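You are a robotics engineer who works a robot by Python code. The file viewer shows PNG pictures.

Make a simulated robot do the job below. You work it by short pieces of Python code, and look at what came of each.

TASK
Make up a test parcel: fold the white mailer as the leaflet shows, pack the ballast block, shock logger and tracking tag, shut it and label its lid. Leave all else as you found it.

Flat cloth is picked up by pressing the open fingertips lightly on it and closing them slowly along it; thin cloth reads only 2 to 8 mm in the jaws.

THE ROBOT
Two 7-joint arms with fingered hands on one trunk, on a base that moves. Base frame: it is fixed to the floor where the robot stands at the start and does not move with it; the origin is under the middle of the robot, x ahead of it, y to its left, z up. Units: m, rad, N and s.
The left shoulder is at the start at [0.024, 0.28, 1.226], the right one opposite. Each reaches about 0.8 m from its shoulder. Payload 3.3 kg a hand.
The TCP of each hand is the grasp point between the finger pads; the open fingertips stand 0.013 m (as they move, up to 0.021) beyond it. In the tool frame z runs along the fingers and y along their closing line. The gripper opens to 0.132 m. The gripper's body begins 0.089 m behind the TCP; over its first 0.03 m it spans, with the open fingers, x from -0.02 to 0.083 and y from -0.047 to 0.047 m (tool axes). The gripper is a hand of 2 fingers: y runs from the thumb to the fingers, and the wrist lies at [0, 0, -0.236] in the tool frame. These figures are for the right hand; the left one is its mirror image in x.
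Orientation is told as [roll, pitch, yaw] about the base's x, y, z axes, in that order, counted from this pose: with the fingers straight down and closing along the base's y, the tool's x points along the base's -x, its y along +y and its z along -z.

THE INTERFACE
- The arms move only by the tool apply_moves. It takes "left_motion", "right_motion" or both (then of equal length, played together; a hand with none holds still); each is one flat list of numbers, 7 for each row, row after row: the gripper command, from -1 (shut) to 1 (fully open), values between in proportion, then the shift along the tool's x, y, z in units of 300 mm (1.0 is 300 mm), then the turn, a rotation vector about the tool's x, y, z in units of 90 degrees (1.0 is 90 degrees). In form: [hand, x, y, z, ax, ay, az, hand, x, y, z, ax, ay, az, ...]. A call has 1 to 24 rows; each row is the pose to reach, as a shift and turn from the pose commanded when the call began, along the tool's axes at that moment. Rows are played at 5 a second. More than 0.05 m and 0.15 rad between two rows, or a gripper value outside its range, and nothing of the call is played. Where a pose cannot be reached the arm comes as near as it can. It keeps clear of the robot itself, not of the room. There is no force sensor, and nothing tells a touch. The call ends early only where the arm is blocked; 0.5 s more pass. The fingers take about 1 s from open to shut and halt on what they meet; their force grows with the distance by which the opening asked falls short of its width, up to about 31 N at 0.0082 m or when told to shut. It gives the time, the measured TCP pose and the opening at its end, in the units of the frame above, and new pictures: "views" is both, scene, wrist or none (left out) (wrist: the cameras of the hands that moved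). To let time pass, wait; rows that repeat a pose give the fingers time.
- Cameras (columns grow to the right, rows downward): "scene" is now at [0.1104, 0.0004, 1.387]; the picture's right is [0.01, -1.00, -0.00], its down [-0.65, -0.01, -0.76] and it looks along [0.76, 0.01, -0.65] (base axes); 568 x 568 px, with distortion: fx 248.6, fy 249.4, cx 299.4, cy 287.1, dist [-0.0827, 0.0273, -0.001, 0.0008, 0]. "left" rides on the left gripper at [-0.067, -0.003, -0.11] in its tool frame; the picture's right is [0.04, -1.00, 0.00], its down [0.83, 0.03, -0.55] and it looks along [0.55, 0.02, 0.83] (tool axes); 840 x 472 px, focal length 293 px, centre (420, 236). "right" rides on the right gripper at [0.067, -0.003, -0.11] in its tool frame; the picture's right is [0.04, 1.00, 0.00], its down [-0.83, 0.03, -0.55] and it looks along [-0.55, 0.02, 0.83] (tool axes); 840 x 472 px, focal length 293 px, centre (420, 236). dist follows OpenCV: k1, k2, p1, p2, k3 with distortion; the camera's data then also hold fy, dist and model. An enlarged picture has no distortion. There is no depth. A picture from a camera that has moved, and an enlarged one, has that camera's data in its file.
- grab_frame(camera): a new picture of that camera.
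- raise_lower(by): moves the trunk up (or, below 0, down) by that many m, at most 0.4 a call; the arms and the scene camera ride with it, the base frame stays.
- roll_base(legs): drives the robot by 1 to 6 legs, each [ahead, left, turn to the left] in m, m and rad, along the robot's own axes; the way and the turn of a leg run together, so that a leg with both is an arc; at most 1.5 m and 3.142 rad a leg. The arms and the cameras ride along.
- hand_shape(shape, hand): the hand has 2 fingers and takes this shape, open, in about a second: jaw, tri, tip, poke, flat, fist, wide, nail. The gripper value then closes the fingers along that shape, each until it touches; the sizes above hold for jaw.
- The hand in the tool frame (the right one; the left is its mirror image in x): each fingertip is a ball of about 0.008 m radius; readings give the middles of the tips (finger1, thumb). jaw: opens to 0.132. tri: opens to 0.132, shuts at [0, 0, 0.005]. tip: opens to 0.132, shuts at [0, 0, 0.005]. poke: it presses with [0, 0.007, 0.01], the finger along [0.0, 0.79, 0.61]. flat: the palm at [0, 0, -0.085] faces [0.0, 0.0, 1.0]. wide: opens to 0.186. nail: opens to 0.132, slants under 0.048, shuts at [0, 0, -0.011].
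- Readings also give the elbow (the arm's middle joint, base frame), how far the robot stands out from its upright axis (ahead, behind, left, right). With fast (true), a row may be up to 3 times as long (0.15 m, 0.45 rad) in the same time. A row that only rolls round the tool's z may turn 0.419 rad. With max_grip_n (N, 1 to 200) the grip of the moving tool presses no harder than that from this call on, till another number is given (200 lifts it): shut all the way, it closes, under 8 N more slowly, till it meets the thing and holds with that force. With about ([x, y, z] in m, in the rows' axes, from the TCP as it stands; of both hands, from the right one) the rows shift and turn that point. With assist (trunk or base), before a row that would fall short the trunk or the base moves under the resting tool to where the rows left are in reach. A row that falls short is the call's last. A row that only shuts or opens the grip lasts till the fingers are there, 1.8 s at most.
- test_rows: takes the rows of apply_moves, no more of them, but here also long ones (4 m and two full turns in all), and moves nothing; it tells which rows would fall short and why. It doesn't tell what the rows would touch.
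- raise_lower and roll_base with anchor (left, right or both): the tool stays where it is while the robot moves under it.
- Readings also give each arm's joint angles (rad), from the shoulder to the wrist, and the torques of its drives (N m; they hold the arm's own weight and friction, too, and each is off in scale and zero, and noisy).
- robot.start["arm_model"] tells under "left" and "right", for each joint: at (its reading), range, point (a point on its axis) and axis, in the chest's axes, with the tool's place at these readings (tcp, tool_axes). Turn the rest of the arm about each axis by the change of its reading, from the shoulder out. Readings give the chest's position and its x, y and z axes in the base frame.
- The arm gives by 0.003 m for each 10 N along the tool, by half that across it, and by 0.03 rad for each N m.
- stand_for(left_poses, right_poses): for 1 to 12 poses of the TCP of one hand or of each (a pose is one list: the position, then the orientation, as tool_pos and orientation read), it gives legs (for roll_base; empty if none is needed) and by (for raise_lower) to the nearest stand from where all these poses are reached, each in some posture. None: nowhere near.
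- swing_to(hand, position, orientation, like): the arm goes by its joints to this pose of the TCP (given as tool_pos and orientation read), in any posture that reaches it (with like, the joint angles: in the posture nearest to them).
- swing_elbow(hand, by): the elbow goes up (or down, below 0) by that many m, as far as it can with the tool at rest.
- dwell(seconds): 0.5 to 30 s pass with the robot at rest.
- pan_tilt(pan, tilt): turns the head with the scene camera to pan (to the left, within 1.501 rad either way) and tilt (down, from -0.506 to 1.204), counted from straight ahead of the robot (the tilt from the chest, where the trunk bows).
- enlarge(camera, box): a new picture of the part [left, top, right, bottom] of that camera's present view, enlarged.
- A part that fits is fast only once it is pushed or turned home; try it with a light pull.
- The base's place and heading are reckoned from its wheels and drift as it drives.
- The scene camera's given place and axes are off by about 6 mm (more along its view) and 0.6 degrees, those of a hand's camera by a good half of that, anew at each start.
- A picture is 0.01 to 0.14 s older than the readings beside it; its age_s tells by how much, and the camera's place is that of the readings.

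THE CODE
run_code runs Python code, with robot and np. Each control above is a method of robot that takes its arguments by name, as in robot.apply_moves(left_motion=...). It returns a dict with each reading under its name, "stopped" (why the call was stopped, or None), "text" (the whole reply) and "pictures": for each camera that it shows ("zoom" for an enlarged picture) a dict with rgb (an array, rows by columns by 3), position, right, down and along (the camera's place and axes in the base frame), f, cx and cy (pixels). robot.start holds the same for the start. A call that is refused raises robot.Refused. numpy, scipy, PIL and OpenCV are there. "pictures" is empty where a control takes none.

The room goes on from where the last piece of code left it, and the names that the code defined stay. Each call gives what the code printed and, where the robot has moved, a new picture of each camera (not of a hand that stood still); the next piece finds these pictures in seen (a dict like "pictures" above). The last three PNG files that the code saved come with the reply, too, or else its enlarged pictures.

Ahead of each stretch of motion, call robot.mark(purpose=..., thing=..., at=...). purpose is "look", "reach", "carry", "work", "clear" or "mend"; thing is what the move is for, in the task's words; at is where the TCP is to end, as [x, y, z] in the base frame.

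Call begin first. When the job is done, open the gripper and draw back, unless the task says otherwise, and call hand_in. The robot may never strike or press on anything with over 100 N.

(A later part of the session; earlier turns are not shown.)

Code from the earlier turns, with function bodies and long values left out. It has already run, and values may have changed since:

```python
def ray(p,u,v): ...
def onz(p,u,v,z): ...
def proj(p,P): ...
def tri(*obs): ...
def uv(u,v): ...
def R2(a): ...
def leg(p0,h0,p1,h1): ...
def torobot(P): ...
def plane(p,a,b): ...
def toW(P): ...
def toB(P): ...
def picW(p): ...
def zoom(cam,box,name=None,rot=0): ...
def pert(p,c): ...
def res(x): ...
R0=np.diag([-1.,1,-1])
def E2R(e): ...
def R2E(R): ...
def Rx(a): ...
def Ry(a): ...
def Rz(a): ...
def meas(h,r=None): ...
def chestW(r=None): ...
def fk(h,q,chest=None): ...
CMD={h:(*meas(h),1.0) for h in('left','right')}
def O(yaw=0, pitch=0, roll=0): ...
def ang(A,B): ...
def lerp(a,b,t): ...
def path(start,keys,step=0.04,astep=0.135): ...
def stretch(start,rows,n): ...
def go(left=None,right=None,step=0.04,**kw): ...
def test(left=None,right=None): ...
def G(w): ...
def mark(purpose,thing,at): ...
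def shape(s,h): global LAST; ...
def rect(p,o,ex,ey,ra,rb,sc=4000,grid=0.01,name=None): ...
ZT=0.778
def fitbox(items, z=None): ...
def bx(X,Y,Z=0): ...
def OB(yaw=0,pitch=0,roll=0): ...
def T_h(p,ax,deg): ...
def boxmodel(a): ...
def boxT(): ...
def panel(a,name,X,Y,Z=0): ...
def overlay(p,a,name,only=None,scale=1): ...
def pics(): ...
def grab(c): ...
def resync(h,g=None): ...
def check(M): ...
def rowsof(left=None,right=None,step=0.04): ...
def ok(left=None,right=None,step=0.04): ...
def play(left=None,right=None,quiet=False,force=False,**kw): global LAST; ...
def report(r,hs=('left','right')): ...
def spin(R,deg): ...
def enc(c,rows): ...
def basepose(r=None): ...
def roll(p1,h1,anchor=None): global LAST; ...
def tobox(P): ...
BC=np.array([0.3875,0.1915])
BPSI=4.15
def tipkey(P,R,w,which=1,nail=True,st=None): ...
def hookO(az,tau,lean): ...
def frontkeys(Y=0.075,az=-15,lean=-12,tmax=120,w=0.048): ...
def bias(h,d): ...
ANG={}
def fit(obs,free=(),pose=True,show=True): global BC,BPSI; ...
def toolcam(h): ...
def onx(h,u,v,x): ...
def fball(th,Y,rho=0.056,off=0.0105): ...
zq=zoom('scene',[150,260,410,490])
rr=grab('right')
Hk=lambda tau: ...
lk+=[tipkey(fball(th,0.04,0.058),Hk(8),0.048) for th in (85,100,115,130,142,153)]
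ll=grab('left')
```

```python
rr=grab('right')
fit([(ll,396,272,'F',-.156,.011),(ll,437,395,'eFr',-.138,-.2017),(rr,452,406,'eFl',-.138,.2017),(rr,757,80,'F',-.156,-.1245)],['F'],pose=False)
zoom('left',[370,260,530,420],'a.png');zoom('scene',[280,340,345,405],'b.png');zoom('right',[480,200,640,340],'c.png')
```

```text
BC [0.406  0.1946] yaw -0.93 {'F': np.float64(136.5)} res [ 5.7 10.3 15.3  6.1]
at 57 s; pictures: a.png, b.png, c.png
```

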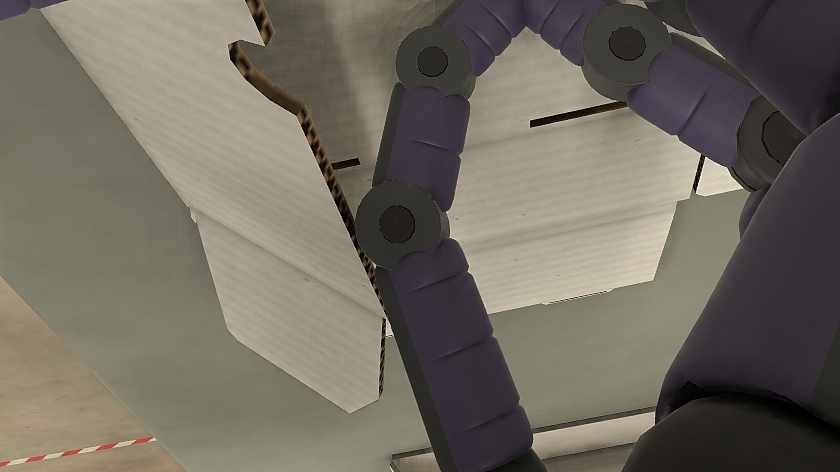

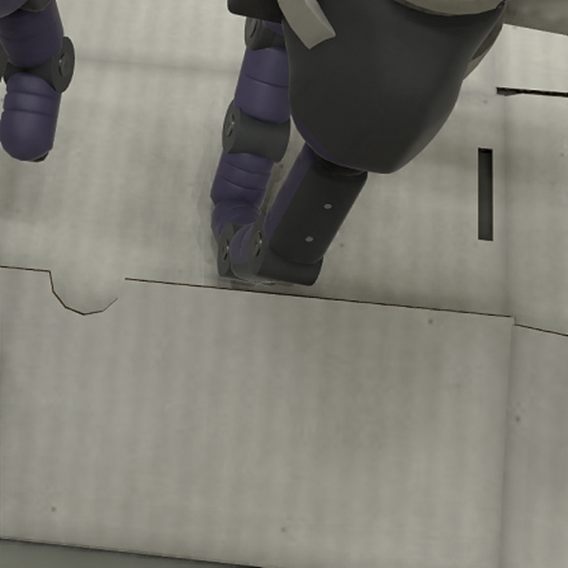

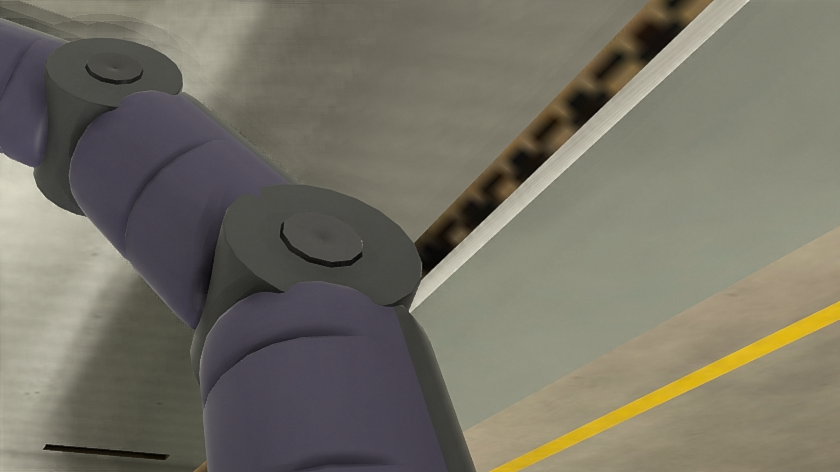

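```python
LAST=robot.dwell(seconds=4)
report(LAST)
lk=[tipkey(fball(125,0.04,0.058),Hk(8),0.048,st=0.02),tipkey(fball(100,0.04,0.058),Hk(8),0.048,st=0.03),tipkey(fball(68,0.045,0.064),Hk(8),0.048),tipkey(bx(-0.115,0.085,0.10),hookO(-25,12,-10),0.048)]
mark('clear','white mailer, front wall',lk[-1][0])
r=go(left=lk)
zq=zoom('scene',[150,260,410,490]);ll=grab('left');rr=grab('right');overlay(zq,dict(F=67),'a.png');overlay(ll,dict(F=67),'b.png')
```

```text
left pos [0.3954 0.2255 0.814 ] err [-5.6 -0.7  5.1] rot [ 0.6  0.5 -0.1] w 0.0472 q [ 1.45  0.12 -1.86  1.16 -0.98  0.07 -0.78] tau [15.6  1.5  3.6 -5.8  2.9 -3.  -0.5]
right pos [0.4325 0.154  0.7964] err [ 3.2 -0.2  8.9] rot [ 0.5 -0.9 -0. ] w 0.0009 q [ 1.42 -0.14 -2.06  0.7  -0.83  0.37 -0.53] tau [-1.  -2.2 -1.6  2.8 -2.4  0.5 -0.3]
t 61.1  
left pos [0.3244 0.2675 0.8779] err [2.1 1.4 0.9] rot [-0.2 -0.4 -0.1] w 0.0488 q [ 1.58  0.42 -1.8   1.84 -1.08 -0.13 -0.68] tau [12.6  0.1  5.4 -1.4  0.4  0.  -0.3]
right pos [0.4326 0.1541 0.7963] err [ 3.3 -0.1  8.8] rot [ 0.3 -0.7 -0. ] w 0.001 q [ 1.41 -0.15 -2.06  0.7  -0.83  0.37 -0.53] tau [-0.6 -1.8 -1.6  2.  -1.8 -0.2 -0.3]
t 62.8
at 63 s; pictures: scene, right, left, a.png, b.png
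```

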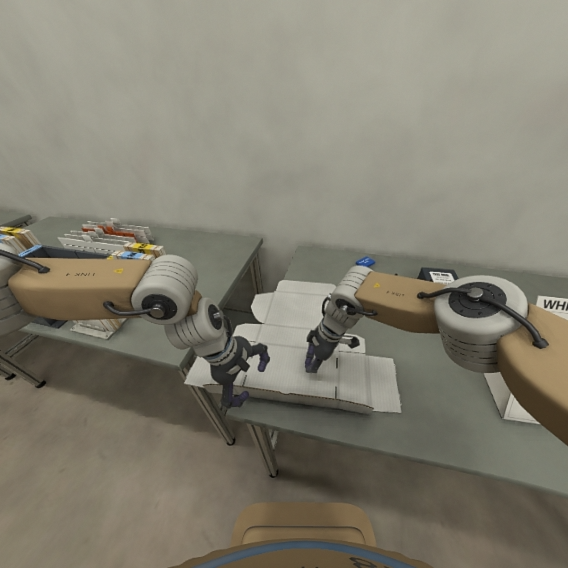

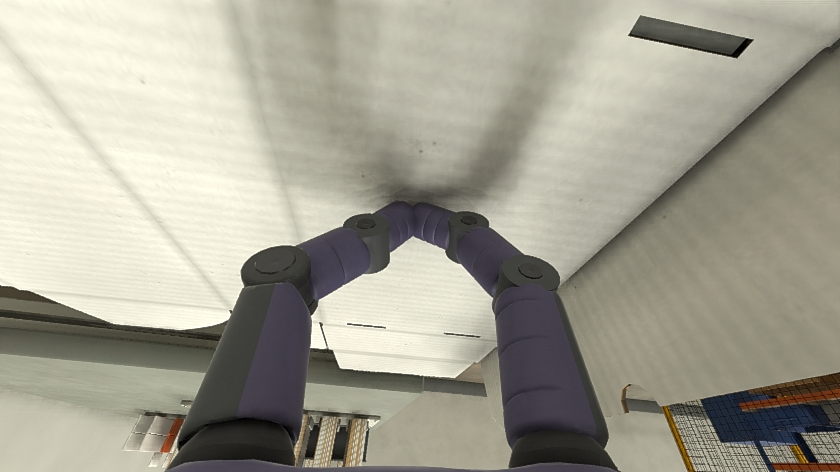

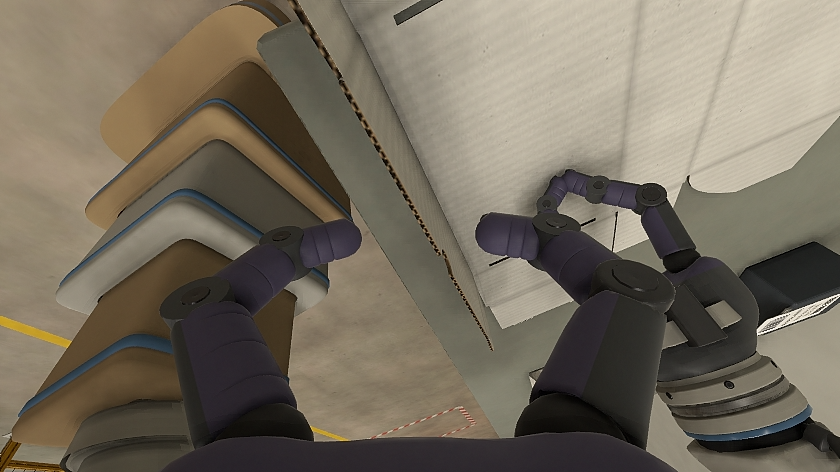

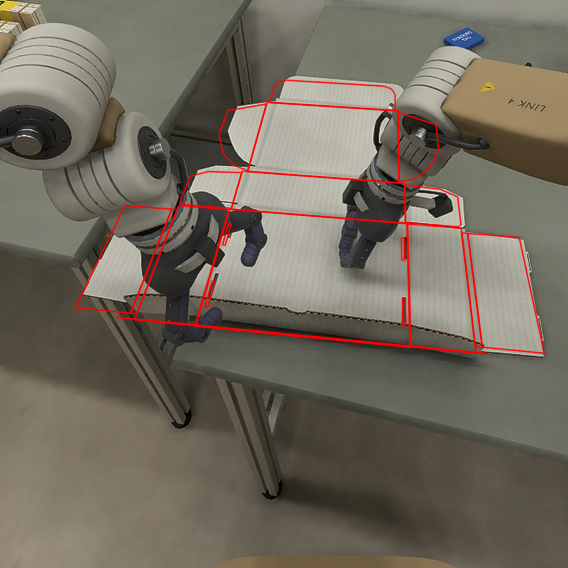

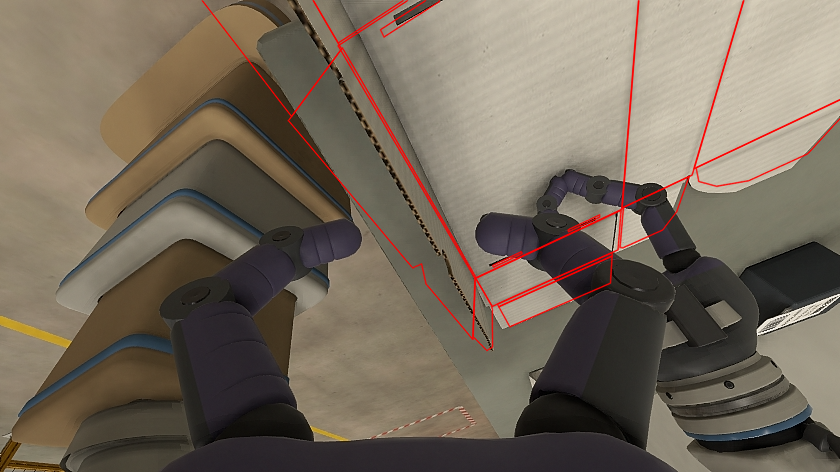

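```python
ANG['F']=80
fit([(zq,545,355,'Ir',-.0764,-.279),(zq,83,294,'Il',-.0764,.279),(zq,525,238,'Ir',.0764,-.279),(zq,404,238,'base',.0604,-.1203),
 (ll,396,20,'base',-.0604,.1203),(ll,341,77,'F',-.156,.1245),(ll,443,252,'F',-.156,.011),(ll,490,265,'base',-.0604,-.1203),(ll,595,219,'base',.0604,-.1203),
 (zq,288,310,'F',-.156,.011),(zq,420,326,'F',-.156,-.1245),(zq,123,297,'eFl',-.138,.2017)],['F'])
overlay(zq,ANG,'a.png');overlay(ll,ANG,'b.png');overlay(rr,ANG,'c.png')
```

```text
BC [0.4107 0.1917] yaw -2.9 {'F': np.float64(81.5)} res [2.2 3.3 4.  2.5 2.3 3.7 3.3 3.6 4.2 0.6 6.  3.2]
at 63 s; pictures: a.png, b.png, c.png
```

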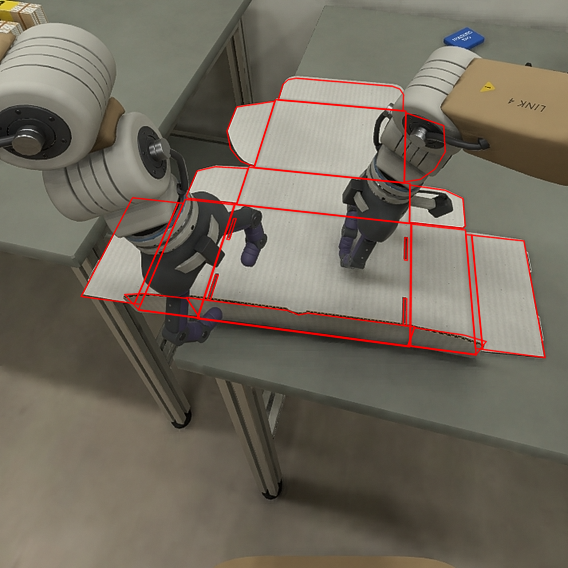

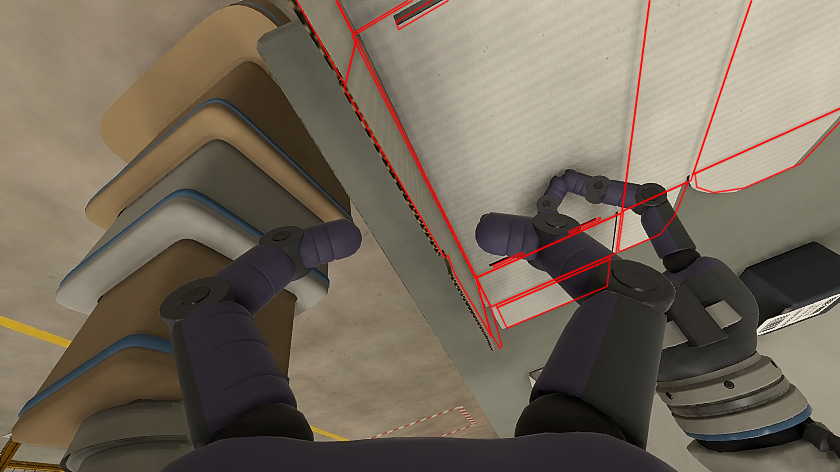

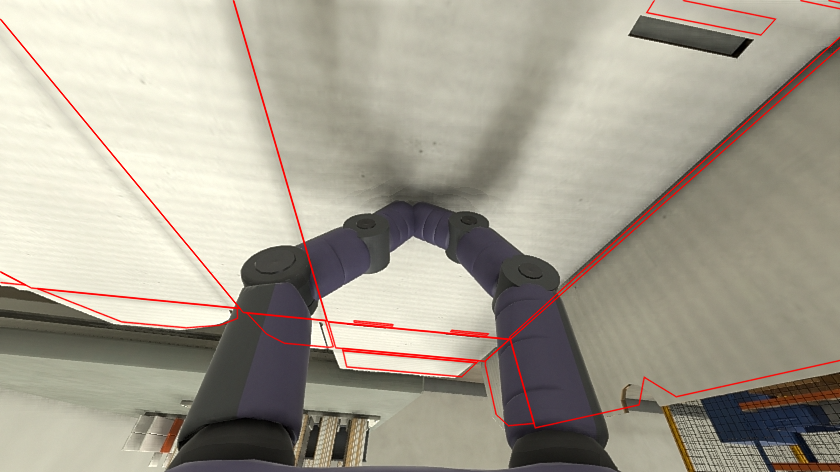

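```python
from matplotlib.path import Path as _P
```

```text
Traceback (most recent call last):
  File "code51", line 2, in <module>
    from matplotlib.path import Path as _P
ModuleNotFoundError: No module named 'matplotlib'
at 63 s; pictures: none, as the robot has not moved
```

```python
SHAPE={'left':'nail','right':'jaw'}
FT={'jaw':([0,.043,.07,.132],[[.038,-.043,.020,-.015,.007,.004],[.050,-.046,.039,-.015,.030,.005],[.057,-.050,.051,-.017,.043,.005],[.056,-.051,.069,-.0195,.0745,.005]]),
    'nail':([0,.026,.048,.09,.132],[[.050,-.046,.028,-.020,.008,-.011],[.057,-.049,.041,-.0205,.021,-.011],[.060,-.053,.051,-.0215,.032,-.011],[.060,-.052,.060,-.020,.053,-.002],[.056,-.051,.069,-.0195,.0745,.005]])}
def fing(sh,w):
    ws,T=FT[sh];T=np.array(T);return np.array([np.interp(w,ws,T[:,i]) for i in range(6)]).reshape(3,2)
def handsph(h,pose,sh=None):
    p,R,g=pose[:3];w=(g+1)/2*0.132;sh=sh or SHAPE[h];s=1 if h=='right' else -1;L=[]
    J=np.vstack([[.032,-.093],fing(sh,w)]);rad=[.011,.012,.0095,.0083]
    for sg,nm in((1,'f'),(-1,'t')):
        for i in range(3):
            for t in np.linspace(0,1,5)[1:]:
                y,z=J[i]*(1-t)+J[i+1]*t;L.append((nm+('tip' if i==2 and t>.7 else 'pmd'[i]),[0,sg*y,z],rad[i+1] if t==1 else min(rad[i],rad[i+1])*.95 if i<2 else rad[3]))
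    for y in np.linspace(-.026,.026,4):
        for z in(-.108,-.122,-.138): L.append(('palm',[0,y,z],.022))
    L+=[('neck',[0,0,-.16],.036),('neck',[0,0,-.18],.038),('wrist',[0,0,-.21],.048),('wrist',[0,0,-.24],.052),('wrist',[0,0,-.27],.05)]
    for x in(.04,.055,.068):
        for z in(-.105,-.118): L.append(('cam',[s*x,0,z],.016))
    return [l[0] for l in L],np.array([l[1] for l in L])@R.T+p,np.array([l[2] for l in L])
def polydist(Q,poly):
    poly=np.array(poly);A=poly;B=np.roll(poly,-1,0);d=B-A
    t=np.clip(((Q[:,None]-A)*d).sum(-1)/(d*d).sum(-1),0,1);e=np.linalg.norm(Q[:,None]-A-t[...,None]*d,axis=-1).min(1)
    y=Q[:,1:2];x=Q[:,0:1]
    with np.errstate(all='ignore'): ins=(((A[:,1]>y)!=(B[:,1]>y))&(x<A[:,0]+(y-A[:,1])*d[:,0]/d[:,1])).sum(1)%2==1
    return np.where(ins,0,e)
SOLID={'table':([(0.277,0.328),(1.04,0.230),(0.87,-1.1),(0.09,-1.0)],0.75,ZT),'table2':([(0.392,0.501),(1.1,0.405),(1.25,1.5),(0.53,1.5)],0.77,0.797)}
def clear(h,pose,a,sh=None,lim=0.006,skip=(),other=None):
    N,P,r=handsph(h,pose,sh);out={}
    Pb=(P-bx(0,0,0))@Rz(BPSI)
    for k,(T,poly) in boxmodel(a).items():
        if k[0]=='s' or k in skip: continue
        Q=(Pb-T[:3,3])@T[:3,:3];d=np.hypot(polydist(Q[:,:2],poly),np.maximum(abs(Q[:,2]+.0015)-.0015,0))-r
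        i=d.argmin()
        if d[i]<lim: out[k]='%s%+.0f%s'%(N[i],d[i]*1000,'i' if Q[i,2]>-.0015 else 'o')
    for k,(poly,z0,z1) in SOLID.items():
        d=np.hypot(polydist(P[:,:2],poly),np.maximum(np.maximum(z0-P[:,2],P[:,2]-z1),0))-r;i=d.argmin()
        if d[i]<lim and k not in skip: out[k]='%s%+.0f'%(N[i],d[i]*1000)
    if other is not None:
        N2,P2,r2=handsph('left' if h=='right' else 'right',other);d=np.linalg.norm(P[:,None]-P2,axis=-1)-r[:,None]-r2;i,j=np.unravel_index(d.argmin(),d.shape)
        if d[i,j]<0.02: out['other']='%s-%s%+.0f'%(N[i],N2[j],d[i,j]*1000)
    return out
print('corner',onz(ll,258,40,ZT),onz(zq,171,359,ZT),'edge',onz(zq,325,4,ZT),onz(zq,297,77,ZT),'front',onz(zq,567,450,ZT),'next',onz(zq,72,259,0.797),onz(zq,248,0,0.797))
print(basepose())
```

```text
corner [0.2895 0.343  0.778 ] [0.2857 0.3401 0.778 ] edge [1.069  0.2299 0.778 ] [0.8016 0.2607 0.778 ] front [ 0.2319 -0.085   0.778 ] next [0.3881 0.4987 0.797 ] [1.0408 0.4004 0.797 ]
(array([-0.0492,  0.1337]), 0.07000000000000006)
at 63 s; pictures: none, as the robot has not moved
```

```python
SOLID['table']=([(0.287,0.341),(1.069,0.230),(0.87,-1.1),(0.09,-1.04)],0.75,ZT);SOLID['table2']=([(0.388,0.499),(1.1,0.392),(1.25,1.5),(0.53,1.5)],0.77,0.797)
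CUR=(BC.copy(),BPSI)
BC=np.array([0.378,0.194]);BPSI=10.
def wallpt(th,r,Y,n):
    t=np.radians(th);return bx(0.0845+r*np.cos(t)-n*np.sin(t),Y,-0.0015+r*np.sin(t)+n*np.cos(t))
def bhook(th,r,Y,n,az,lam,tau,w=0.048,st=None):
    return tipkey(wallpt(th,r,Y,n),Rz(BPSI)@Ry(-th)@Rz(-az)@Ry(-lam)@Rx(-tau)@R0,w,st=st)
def backplan():
    pre=[(0,bhook(0,0.088,0.170,0.03,30,25,38)),(0,bhook(0,0.088,0.170,-0.013,30,25,38,st=0.015)),(0,bhook(0,0.076,0.140,-0.014,32,28,40,st=0.017)),(0,bhook(0,0.061,0.111,-0.012,34,30,40,st=0.017))]
    arc=[]
    for th in(10,22,34,46,58,70,82,94,106,118,130):
        f=lambda xs,ys:np.interp(th,xs,ys)
        arc.append((th,bhook(th,0.060,f([0,30],[0.111,0.108]),-0.0098,f([0,60,130],[34,30,22]),f([0,50,130],[30,0,-38]),f([0,130],[40,45]))))
    return pre,arc
def holdR(X=-0.03,Y=-0.085,Z=0.0065,pitch=-8,roll=42): return (bx(X,Y,Z),OB(90,pitch,roll),-1)
pre,arc=backplan()
hr=holdR(Z=0.014)
for th,k in pre+arc:
    a=dict(F=81,B=th);print(th,tobox(k[0]-k[1][:,2]*0.236),clear('left',k,a,other=hr),'| R',clear('right',hr,a,skip=('base',)))
BC,BPSI=CUR
```

```text
0 [0.1571 0.3098 0.207 ] {} | R {'F': 'fp+4i', 'table': 'ftip+5'}
0 [0.1571 0.3098 0.164 ] {} | R {'F': 'fp+4i', 'table': 'ftip+5'}
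0 [0.1473 0.2899 0.1548] {'Dl': 'ftip+5o'} | R {'F': 'fp+4i', 'table': 'ftip+5'}
0 [0.1327 0.2645 0.1536] {'B': 'ftip+2o', 'L': 'fd+5o', 'eBl': 'fp+3i', 'Dl': 'fm-2o'} | R {'F': 'fp+4i', 'table': 'ftip+5'}
10 [0.1162 0.2544 0.1724] {'B': 'ftip-0o', 'L': 'fd+3o', 'eBl': 'fm+2o', 'Dl': 'fm-4o'} | R {'F': 'fp+4i', 'table': 'ftip+5'}
22 [0.0934 0.2422 0.1889] {'B': 'ftip+0o', 'L': 'fd+3o', 'eBl': 'fm+2o', 'Dl': 'fm-4o'} | R {'F': 'fp+4i', 'table': 'ftip+5'}
34 [0.0668 0.2306 0.2009] {'B': 'ftip-0o', 'L': 'fd+4o', 'eBl': 'fm+2o', 'Dl': 'fp-6i'} | R {'F': 'fp+4i', 'table': 'ftip+5'}
46 [0.0376 0.2202 0.2078] {'B': 'ftip+0o', 'L': 'fd+4o', 'eBl': 'fm+2o', 'Dl': 'fp-7i'} | R {'F': 'fp+4i', 'table': 'ftip+5'}
58 [0.0051 0.212  0.2071] {'B': 'ftip+0o', 'L': 'fd+4o', 'eBl': 'fm+2o', 'Dl': 'fp-7i'} | R {'F': 'fp+4i', 'table': 'ftip+5'}
70 [-0.0286  0.2061  0.1986] {'B': 'ftip+0o', 'L': 'fd+5o', 'eBl': 'fm+2o', 'Dl': 'fp-7i'} | R {'F': 'fp+4i', 'table': 'ftip+5'}
82 [-0.0608  0.2013  0.184 ] {'B': 'ftip+0o', 'L': 'fd+5o', 'eBl': 'fm+1o', 'Dl': 'fp-7i'} | R {'F': 'fp+4i', 'table': 'ftip+5'}
94 [-0.0905  0.1975  0.1641] {'B': 'ftip-0o', 'L': 'fd+5o', 'eBl': 'fm+1o', 'Dl': 'fp-7i'} | R {'F': 'fp+4i', 'table': 'ftip+5'}
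106 [-0.1167  0.1948  0.1392] {'B': 'ftip+0o', 'L': 'ftip+5o', 'eBl': 'fm+1o', 'Dl': 'fp-7o'} | R {'F': 'fp+4i', 'table': 'ftip+5'}
118 [-0.1387  0.1932  0.11  ] {'F': 'palm+2i', 'B': 'ftip+0o', 'L': 'ftip+6o', 'eFl': 'neck-7i', 'eBl': 'fm+1o', 'Dl': 'fp-6o'} | R {'F': 'fp+4i', 'table': 'ftip+5'}
130 [-0.1558  0.1926  0.0773] {'F': 'palm-15i', 'B': 'ftip+0o', 'L': 'cam+1i', 'eFl': 'neck-33i', 'eBl': 'fm+0o', 'Dl': 'fp-5o'} | R {'F': 'fp+4i', 'Dr': 'palm-18i', 'table': 'ftip+5'}
at 63 s; pictures: none, as the robot has not moved
```

```python
from scipy.optimize import minimize
def dists(h,pose,a,sh=None,names=None):
    N,P,r=handsph(h,pose,sh);out={};Pb=(P-bx(0,0,0))@Rz(BPSI)
    for k,(T,poly) in boxmodel(a).items():
        if k[0]=='s' or (names and k not in names): continue
        Q=(Pb-T[:3,3])@T[:3,:3];out[k]=np.hypot(polydist(Q[:,:2],poly),np.maximum(abs(Q[:,2]+.0015)-.0015,0))-r
    return np.array(N),out
BC=np.array([0.378,0.194]);BPSI=10.
def cost(x,th):
    k=bhook(th,x[3]/1000,x[4]/1000,-0.0098,*x[:3]);N,D=dists('left',k,dict(F=81,B=th),names=('base','F','B','L','eFl','eBl','Dl','Ol'))
    c=0;tip=np.isin(N,['ftip','fd'])
    for n,d in D.items():
        m={'F':.012,'eFl':.012,'base':.008,'Ol':.008,'B':.004,'L':.003,'eBl':.001,'Dl':.001}[n]
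        if n in('B','L'): d=d[~tip]
        c+=(np.maximum(m-d.min(),0)*1000)**2*(0.25 if n in('Dl','eBl') else 1)
    w=tobox(k[0]-k[1][:,2]*0.236)
    c+=(max(w[0]-0.125,0)*300)**2+((x[3]-60)/3)**2+((x[4]-108)/2)**2+((x[0]-25)/25)**2+((x[2]-45)/25)**2+((x[1]-(30-th*0.5))/40)**2
    return c
x=np.array([30,30,40,60,110.]);SOLB={}
for th in(0,35,70,95,115,132):
    s=minimize(cost,x,args=(th,),method='Nelder-Mead',options=dict(xatol=.3,fatol=.05,maxfev=500,initial_simplex=np.vstack([x,x+np.diag([8,-12,8,-3,-3])])));x=s.x;SOLB[th]=x
    k=bhook(th,x[3]/1000,x[4]/1000,-0.0098,*x[:3]);print(th,x.round(0),round(s.fun,1),tobox(k[0]-k[1][:,2]*0.236),clear('left',k,dict(F=81,B=th),lim=0.008))
for Y,p_,ro in[(-.085,-8,42),(-.10,-8,45),(-.10,-12,46),(-.11,-10,46)]:
    for X in(-.03,-.025):
        print(X,Y,p_,ro,[clear('right',holdR(X,Y,0.014,p_,ro),dict(F=81,B=t),skip=('base','table'),lim=.008) for t in(125,132)])
BC,BPSI=CUR
```

```text
0 [ 27.  31.  46.  61. 108.] 0.7 [0.1252 0.2739 0.1431] {'B': 'ftip-0o', 'L': 'fd+4o', 'eBl': 'fp-0o', 'Dl': 'fm-0o', 'table': 'ftip+7'}
35 [ 23.  13.  51.  60. 108.] 0.1 [0.0693 0.2661 0.1724] {'B': 'ftip+0o', 'L': 'ftip+5o', 'eBl': 'fp+1o', 'Dl': 'fp+1o'}
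70 [ 22.  -5.  52.  60. 108.] 0.1 [-0.0163  0.2481  0.174 ] {'B': 'ftip-0o', 'L': 'ftip+6o', 'eBl': 'fp+1o', 'Dl': 'fp+1o'}
95 [ 21. -16.  52.  60. 108.] 0.1 [-0.0772  0.2376  0.144 ] {'B': 'ftip+0o', 'L': 'ftip+6o', 'eBl': 'fp+1o', 'Dl': 'fp+1o'}
115 [ 19. -29.  56.  60. 108.] 0.2 [-0.1061  0.242   0.1155] {'B': 'ftip-0o', 'L': 'ftip+6o', 'eBl': 'fp+1o', 'Dl': 'fp+1i'}
132 [ 12. -57.  80.  60. 108.] 2.6 [-0.0447  0.3074  0.1009] {'B': 'ftip+0o', 'L': 'ftip+6o', 'eBl': 'fp+1o', 'Dl': 'palm+1i'}
-0.03 -0.085 -8 42 [{'F': 'fp+4i', 'eFr': 'fp+8i', 'Dr': 'palm-4i'}, {'F': 'fp+4i', 'eFr': 'fp+8i', 'Dr': 'palm-22i'}]
-0.025 -0.085 -8 42 [{'Dr': 'palm-8i'}, {'Dr': 'neck-23i'}]
-0.03 -0.1 -8 45 [{'F': 'fp+4i', 'eFr': 'fp+4i', 'Dr': 'palm+5i'}, {'F': 'fp+4i', 'eFr': 'fp+4i', 'Dr': 'palm-11i'}]
-0.025 -0.1 -8 45 [{'Dr': 'palm+1i'}, {'Dr': 'palm-13i'}]
-0.03 -0.1 -12 46 [{'F': 'fp+1i', 'eFr': 'fp+1i'}, {'F': 'fp+1i', 'eFr': 'fp+1i', 'Dr': 'palm-4i'}]
-0.025 -0.1 -12 46 [{'F': 'fp+6i', 'eFr': 'fp+6i'}, {'F': 'fp+6i', 'eFr': 'fp+6i', 'Dr': 'palm-7i'}]
-0.03 -0.11 -10 46 [{'F': 'fp+6i', 'eFr': 'fp+2i'}, {'F': 'fp+6i', 'eFr': 'fp+2i', 'Dr': 'palm-2i'}]
-0.025 -0.11 -10 46 [{'eFr': 'fp+7i'}, {'eFr': 'fp+7i', 'Dr': 'palm-5i'}]
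at 63 s; pictures: none, as the robot has not moved
```

```python
def roll(p1,h1,anchor=None):
    global LAST
    p0,h0=basepose();l=leg(p0,h0,p1,h1)
    LAST=robot.roll_base(legs=[l],**({'anchor':anchor} if anchor else {}))
    for h in('left','right'): resync(h)
    print('base',basepose());report(LAST);return LAST
mark('reach','white mailer',bx(-0.005,0.025,0.008))
r=roll(np.array([0.004,0.098]),np.radians(10),'both')
Rd=OB(0,-6,0);gd=G(0.125)
lk=[(bx(-0.07,0.085,0.115),OB(35,-10,-8),0.5),(bx(-0.005,0.035,0.085),Rd,gd),(bx(-0.005,0.025,0.025),Rd,gd),(bx(-0.005,0.025,0.007),Rd,gd,0.009)]
rk=[(bx(0.02,-0.055,0.05),OB(94,-3,22),-1),([0.385,0.07,0.875],Rz(10)@O(90,-12,46),-1),([0.38,0.065,0.875],Rz(10)@O(90,-12,46),-1,0.001)]
M=rowsof(lk,rk)
for a,b in zip(M['left'],M['right']): print(clear('left',a,ANG,other=b),clear('right',b,ANG))
print(check(M))
```

```text
base (array([0.0064, 0.0977]), 0.16900000000000015)
left pos [0.3247 0.2644 0.8764] err [0. 0. 0.] rot [0. 0. 0.] w 0.0488 q [ 1.58  0.45 -1.8   2.   -1.09 -0.17 -0.68] tau [11.9  0.2  5.1 -1.2  0.6  0.  -0.4]
right pos [0.4311 0.1528 0.7955] err [0. 0. 0.] rot [0. 0. 0.] w 0.0008 q [ 1.4   0.07 -1.9   1.21 -0.87  0.   -0.3 ] tau [-1.1 -3.3 -2.3  1.6 -1.7  0.9 -0.4]
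t 64.9  
{} {}
{} {}
{} {}
{} {}
{} {}
{} {}
{} {}
{} {}
{} {}
{} {}
{} {}
{} {}
{'base': 'ftip+4i'} {}
{'base': 'ftip-5i', 'table': 'ftip-2'} {}
True
at 65 s; pictures: scene
```

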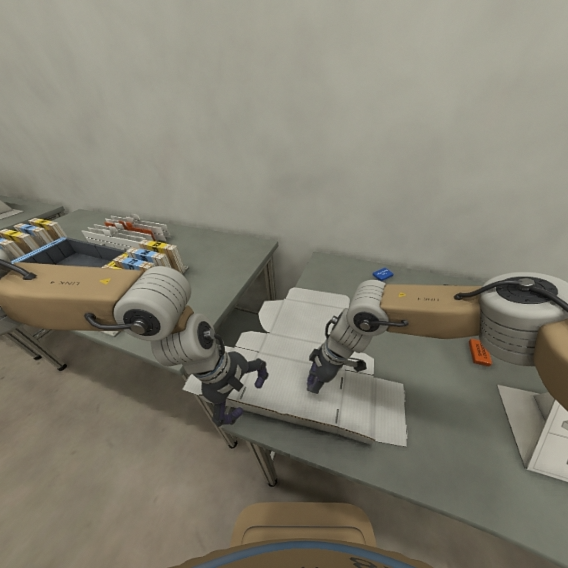

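```python
r=go(lk,rk)
zq=zoom('scene',[150,270,430,500]);overlay(zq,ANG,'a.png')
```

```text
left pos [0.406  0.2176 0.794 ] err [-1.   0.6  6. ] rot [-0.   0.2 -0.1] w 0.1245 q [ 1.52 -0.13 -2.1   1.19 -1.02  0.03 -1.99] tau [ 7.   0.   0.6 -2.1  0.4 -0.1 -0.3]
right pos [0.3799 0.0654 0.8767] err [-0.1  0.4  1.7] rot [-0.1  0.  -0.1] w 0.0 q [ 1.27  0.86 -1.8   2.01 -0.41 -0.14 -0.6 ] tau [ 9.5  0.1  5.4  1.7  1.1  0.1 -0.3]
t 68.7
at 69 s; pictures: scene, right, left, a.png
```

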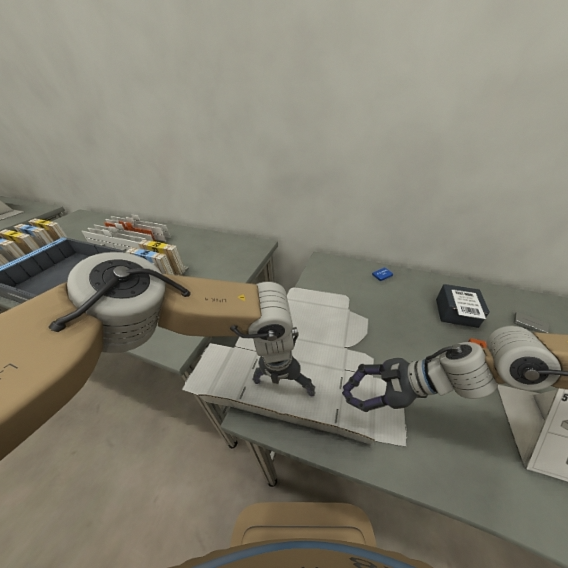

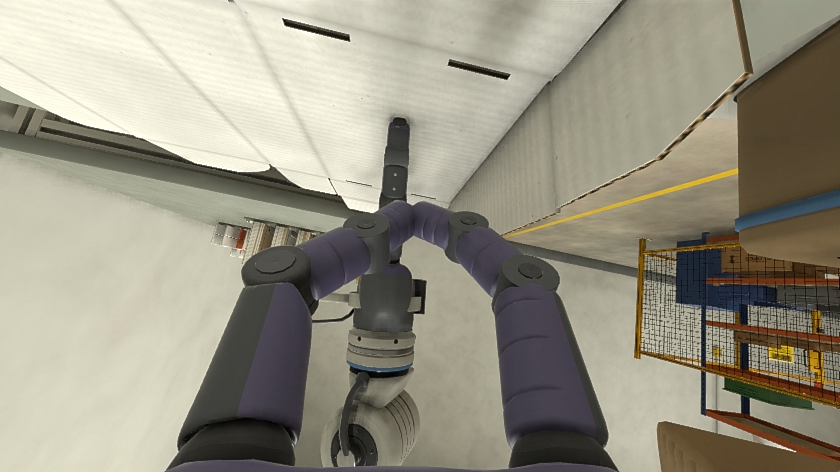

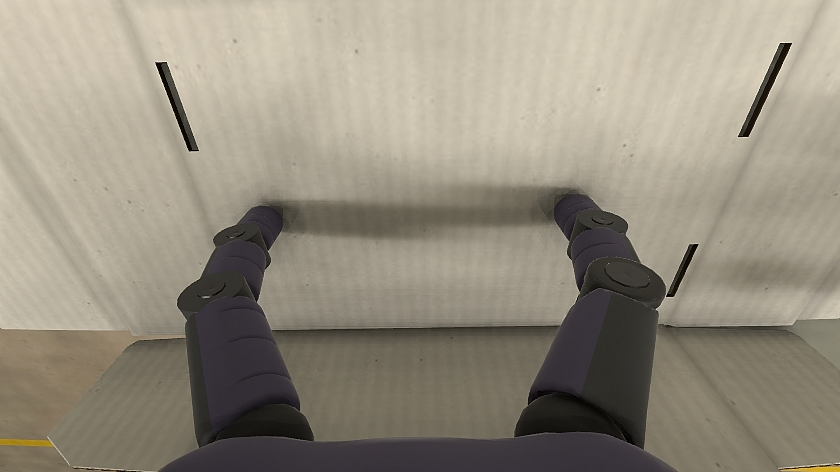

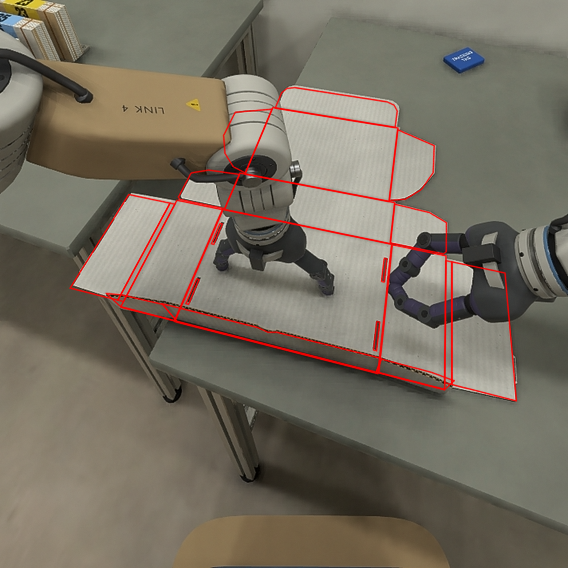

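```python
BC=np.array([0.375,0.194]);BPSI=10.8
k=(bx(-0.005,0.025,0.008),OB(0,-6,0),gd,0.01)
mark('carry','white mailer',k[0])
r=go(left=[k])
BC=np.array([0.378,0.194]);BPSI=10
zq=zoom('scene',[150,270,430,500]);overlay(zq,ANG,'a.png');ll=grab('left')
```

```text
left pos [0.3656 0.2184 0.7938] err [0.2 0.8 4.8] rot [ 0.  -0.2 -0.1] w 0.1257 q [ 1.5  -0.07 -2.02  1.41 -1.12 -0.14 -1.63] tau [ 5.6  0.1  1.5  0.2 -0.   1.7 -0.3]
right pos [0.38   0.0654 0.8765] err [0.  0.4 1.5] rot [-0.1  0.  -0.1] w 0.0 q [ 1.27  0.86 -1.8   2.02 -0.41 -0.14 -0.6 ] tau [ 9.1  0.4  5.1  1.9  1.1  0.1 -0.3]
t 70.2
at 70 s; pictures: scene, left, a.png
```

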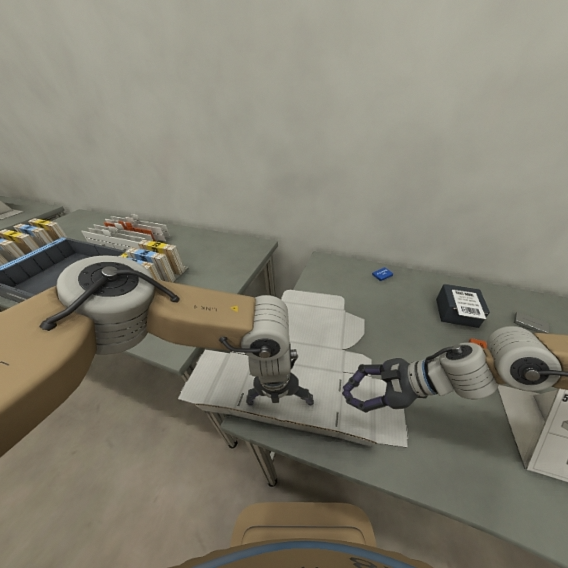

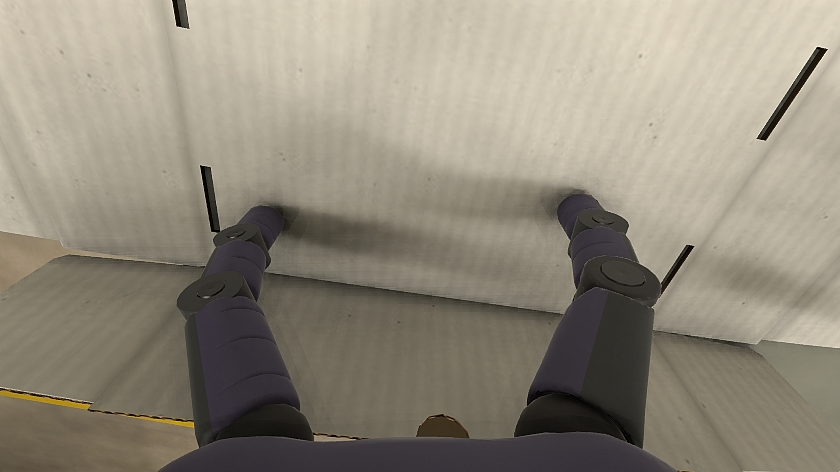

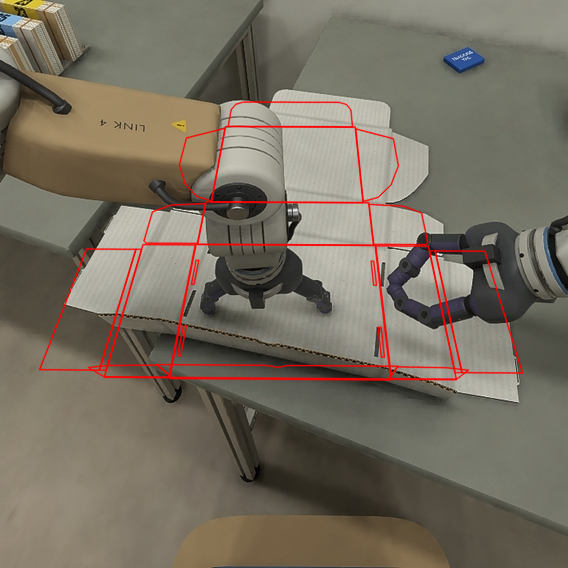

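```python
BC=np.array([0.395,0.194]);BPSI=0
fit([(zq,518,402,'Ir',-.0764,-.279),(zq,65,303,'Il',-.0764,.279),(zq,121,206,'Il',.0764,.279),(zq,378,356,'base',-.0604,-.1203),(zq,384,263,'base',.0604,-.1203),(zq,428,147,'Dr',.2884,-.18),
 (ll,215,231,'base',-.0604,.1203),(ll,206,166,'base',-.0265,.1203),(ll,182,27,'base',.0265,.1203),(ll,821,48,'base',.0604,-.1203),(ll,761,140,'base',.0265,-.1203),(ll,690,246,'base',-.0265,-.1203),
 (ll,92,409,'F',-.156,.1245),(zq,264,341,'F',-.156,.011)],['F'])
overlay(zq,ANG,'a.png')
p,R=meas('left');print([tobox(p+R@np.array(t)) for t in LAST['left_fingertips']])
piv=bx(-0.027,-0.09)[:2]
for psi in(8,10,12):
    c=piv+R2(np.radians(psi-BPSI))@(BC-piv);f=lambda X,Y:c+R2(np.radians(psi))@np.array([X,Y])
    a=f(.156,.1245);b=f(.0764,.283);print(psi,c,'overhang',a[1]-(0.341-0.146*(a[0]-0.287)),'gap',0.499-0.15*(b[0]-0.388)-b[1],f(-.0845,.1265))
```

```text
BC [0.3994 0.1931] yaw -1.09 {'F': np.float64(82.6)} res [2.  4.7 3.4 4.3 2.2 0.7 5.1 4.1 4.3 4.7 4.6 5.3 3.6 9.6]
[array([-0.0481,  0.0954,  0.0074]), array([-0.0189, -0.0461,  0.0084])]
8 [0.3849 0.1965] overhang 0.03480781054953347 gap 0.006655255556132111 [0.2836 0.31  ]
10 [0.3817 0.1969] overhang 0.03871996717005555 gap 0.007140800430405936 [0.2765 0.3068]
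12 [0.3784 0.1973] overhang 0.04231061102302108 gap 0.008102532493081183 [0.2694 0.3034]
at 70 s; pictures: a.png
```

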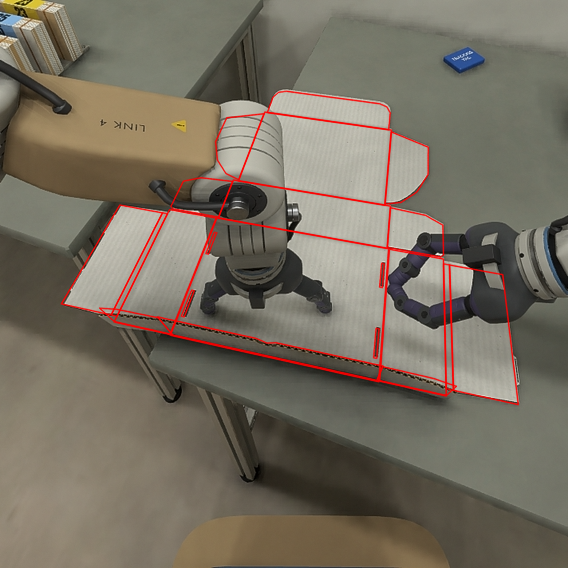

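```python
RH=Rz(10)@O(90,-12,46)
pR=bx(-0.027,-0.092,0.0105)
def ltip(P,R,w=0.125,st=None):
    k=(np.array(P)-R@np.array([0,w/2+0.008,0.005]),R,G(w));return k if st is None else k+(st,)
mark('carry','white mailer',bx(-0.09,0.03,0.022))
go([ltip(bx(-0.048,0.095,0.018),OB(12,0,0),st=0.005),ltip(bx(-0.070,0.095,0.017),OB(12,4,0),st=0.008)],[(pR+[0.003,-0.01,0.03],RH,-1),(pR+[0,0,0.006],RH,-1,0.02),(pR,RH,-1)])
BC=piv+R2(np.radians(10-BPSI))@(BC-piv);BPSI=10
r=go(left=[ltip(bx(-0.080,0.095,0.017),OB(8,4,0),st=0.01)])
zq=zoom('scene',[150,270,430,500]);overlay(zq,ANG,'a.png');ll=grab('left');rr=grab('right')
```

```text
left pos [0.3452 0.2219 0.8021] err [0.3 1.7 0.1] rot [ 0.1 -0.1 -0.1] w 0.1244 q [ 1.5  -0.08 -1.99  1.31 -1.17  0.08 -1.71] tau [13.1  0.4  4.3 -1.6  0.1  0.  -0.3]
right pos [0.3713 0.1032 0.7949] err [0.6 1.6 3.4] rot [0.3 0.1 0.1] w 0.0 q [ 1.08  0.66 -1.85  1.77 -0.23 -0.16 -0.74] tau [ 7.8  1.5  3.1  0.7  0.2 -0.6 -0.4]
t 72.7  
left pos [0.3079 0.2116 0.8037] err [-0.6  2.   1.4] rot [ 0.2 -0.1 -0. ] w 0.1229 q [ 1.47 -0.04 -1.93  1.5  -1.21 -0.03 -1.46] tau [11.7 -0.6  4.5 -1.3  0.   0.5 -0.2]
right pos [0.3711 0.1032 0.795 ] err [0.5 1.6 3.5] rot [0.3 0.1 0.1] w 0.0 q [ 1.08  0.66 -1.85  1.77 -0.23 -0.16 -0.74] tau [ 8.1  1.6  3.1  0.3  0.2 -0.6 -0.4]
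t 74.0
at 74 s; pictures: scene, right, left, a.png
```

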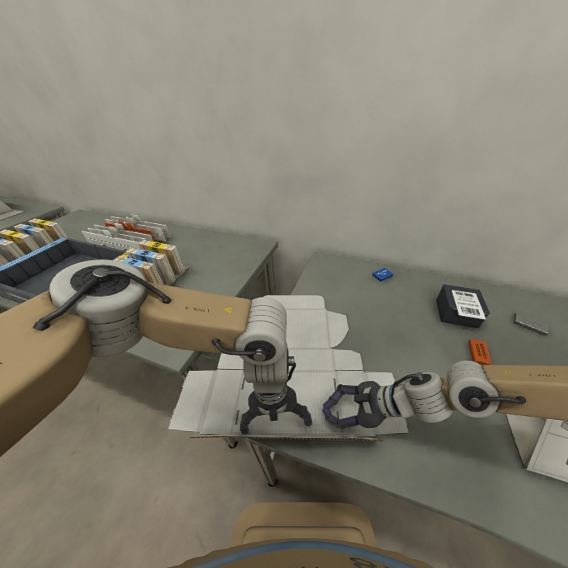

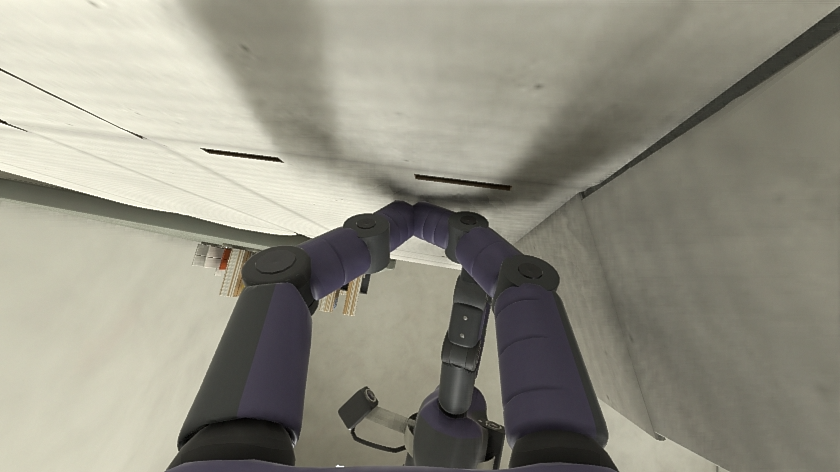

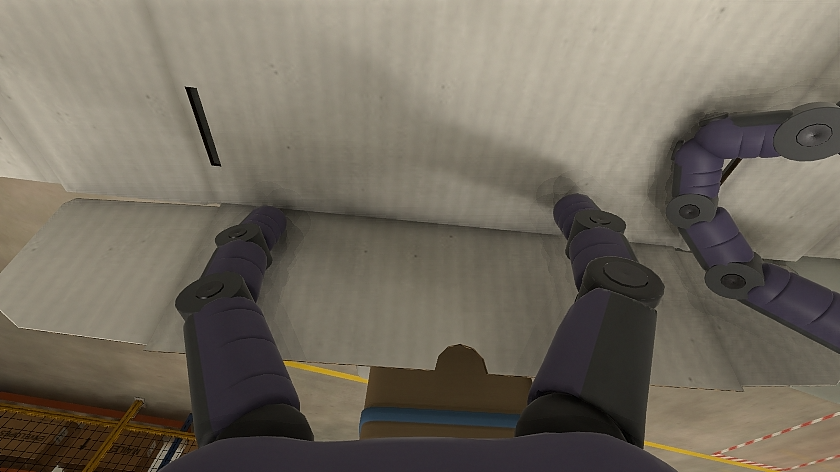

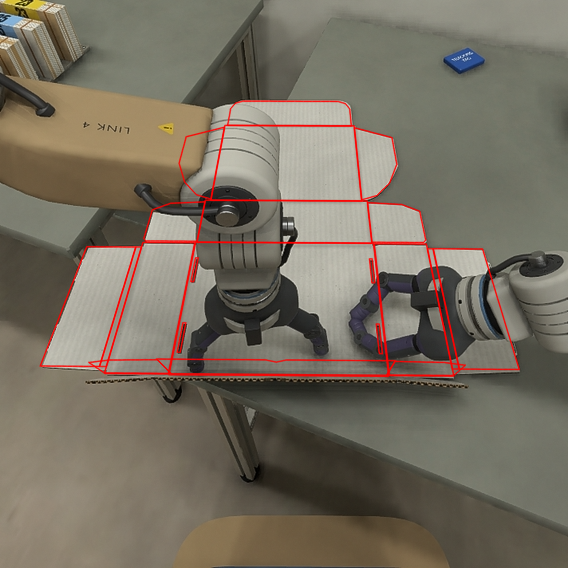

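```python
bias('right',[0,1,1]);bias('left',[0,1.5,0])
pre=[(0,bhook(0,0.090,0.172,0.028,27,28,44))]
lk=[ltip(bx(-0.06,0.10,0.04),OB(6,0,-2),0.11),pre[0][1]]
rk=[(CMD['right'][0]-[0,0,0.009],RH,-1)]
M=rowsof(lk,rk)
for a,b in zip(M['left'],M['right']): print(clear('left',a,ANG,other=b),end=' ')
mark('reach','white mailer, back wall',lk[-1][0])
r=go(lk,rk)
zq=zoom('scene',[150,270,430,500]);overlay(zq,ANG,'a.png');ll=grab('left');overlay(ll,ANG,'b.png')
```

```text
{} {} {} {} {} {} {} {} {} {} TEST 10 rows: ['left hand would fall short: row 10 (row 10: the arm is stretched; short by 0.015 m and 0.07 rad; the last pose is in reach with the trunk moved by -0.05 m; with assist the robot looks for a place from which the rows are in reach)']
Traceback (most recent call last):
  File "code60", line 9, in <module>
    r=go(lk,rk)
  File "code17", line 52, in go
    return play(left and path(CMD['left'],left,step),right and path(CMD['right'],right,step),**kw)
  File "code32", line 21, in play
    if not force and not check(M): raise RuntimeError('not in reach; nothing moved')
                                   ^^^^^^^^^^^^^^^^^^^^^^^^^^^^^^^^^^^^^^^^^^^^^^^^^
RuntimeError: not in reach; nothing moved
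at 74 s; pictures: scene
```

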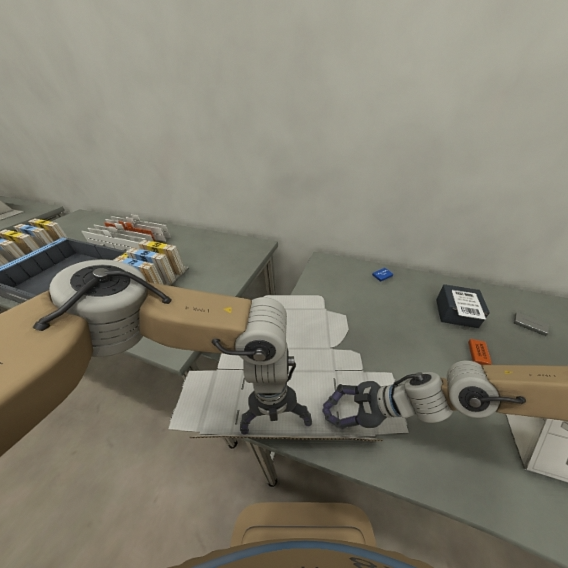

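```python
print('elbows',toW(LAST['left_elbow']),toW(LAST['right_elbow']))
def backplan(a0=14,l0=36):
    pre=[(0,bhook(0,0.088,0.172,0.028,a0,l0,44)),(0,bhook(0,0.088,0.172,-0.013,a0,l0,45,st=0.015)),(0,bhook(0,0.074,0.140,-0.0145,a0+4,l0,46,st=0.017)),(0,bhook(0,0.061,0.109,-0.012,a0+9,l0-2,47,st=0.017))]
    arc=[]
    for th in(10,22,34,46,58,70,82,94,105,116,126,136):
        f=lambda ys:np.interp(th,[0,35,70,95,115,134],ys)
        arc.append((th,bhook(th,0.060,0.108,-0.0098,f([a0+9,23,22,20,16,12]),f([l0-2,13,-5,-20,-38,-57]),f([47,51,52,56,66,80]))))
    return pre,arc
for a0,l0 in[(14,36),(10,38)]:
    pre,arc=backplan(a0,l0)
    lk=[ltip(bx(-0.06,0.10,0.04),OB(6,0,-2),0.11)]+[k for _,k in pre+arc]
    print(a0,l0,ok(lk))
    for th,k in pre+arc[:1]+arc[-3:]: print('  ',th,clear('left',k,dict(F=81,B=th)))
```

```text
elbows [0.2682 0.3912 1.188 ] [ 0.309  -0.2922  1.1013]
TEST 30 rows: ['left hand would fall short: row 19, 20, 21, 22, 23, 24 (row 19: joint 3, 7 at its end (1 is at the shoulder); short by 0.003 m and 0.035 rad; another posture of the arm reaches the last pose; with assist the robot looks for a place from which the rows are in reach)']
14 36 False
   0 {}
   0 {}
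   0 {}
   0 {'B': 'ftip+2o', 'L': 'ftip+6o', 'eBl': 'fp-5i', 'Dl': 'fm+3o'}
   10 {'B': 'ftip-0o', 'L': 'fd+5o', 'eBl': 'fp-2i', 'Dl': 'fm+2o'}
   116 {'B': 'ftip-0o', 'L': 'ftip+6o', 'eBl': 'fp+2o', 'Dl': 'cam-16o'}
   126 {'B': 'ftip+0o', 'L': 'ftip+6o', 'eBl': 'fp+2o', 'Dl': 'cam-15o'}
   136 {'B': 'ftip+0o', 'L': 'ftip+6o', 'eBl': 'fp+1o', 'Dl': 'cam-0o'}
TEST 30 rows: ['left hand would fall short: row 19, 20, 21, 22, 23, 24 (row 19: joint 3, 7 at its end (1 is at the shoulder); short by 0.003 m and 0.035 rad; another posture of the arm reaches the last pose; with assist the robot looks for a place from which the rows are in reach)']
10 38 False
   0 {}
   0 {}
   0 {'eBl': 'fp+4i'}
   0 {'B': 'ftip+2o', 'L': 'ftip+6o', 'eBl': 'fp-8i', 'Dl': 'fm+5o'}
   10 {'B': 'ftip-0o', 'L': 'fd+5o', 'eBl': 'fp-5o', 'Dl': 'fm+3o'}
   116 {'B': 'ftip-0o', 'L': 'ftip+6o', 'eBl': 'fp+2o', 'Dl': 'cam-16o'}
   126 {'B': 'ftip+0o', 'L': 'ftip+6o', 'eBl': 'fp+2o', 'Dl': 'cam-15o'}
   136 {'B': 'ftip+0o', 'L': 'ftip+6o', 'eBl': 'fp+1o', 'Dl': 'cam-0o'}
at 74 s; pictures: scene
```

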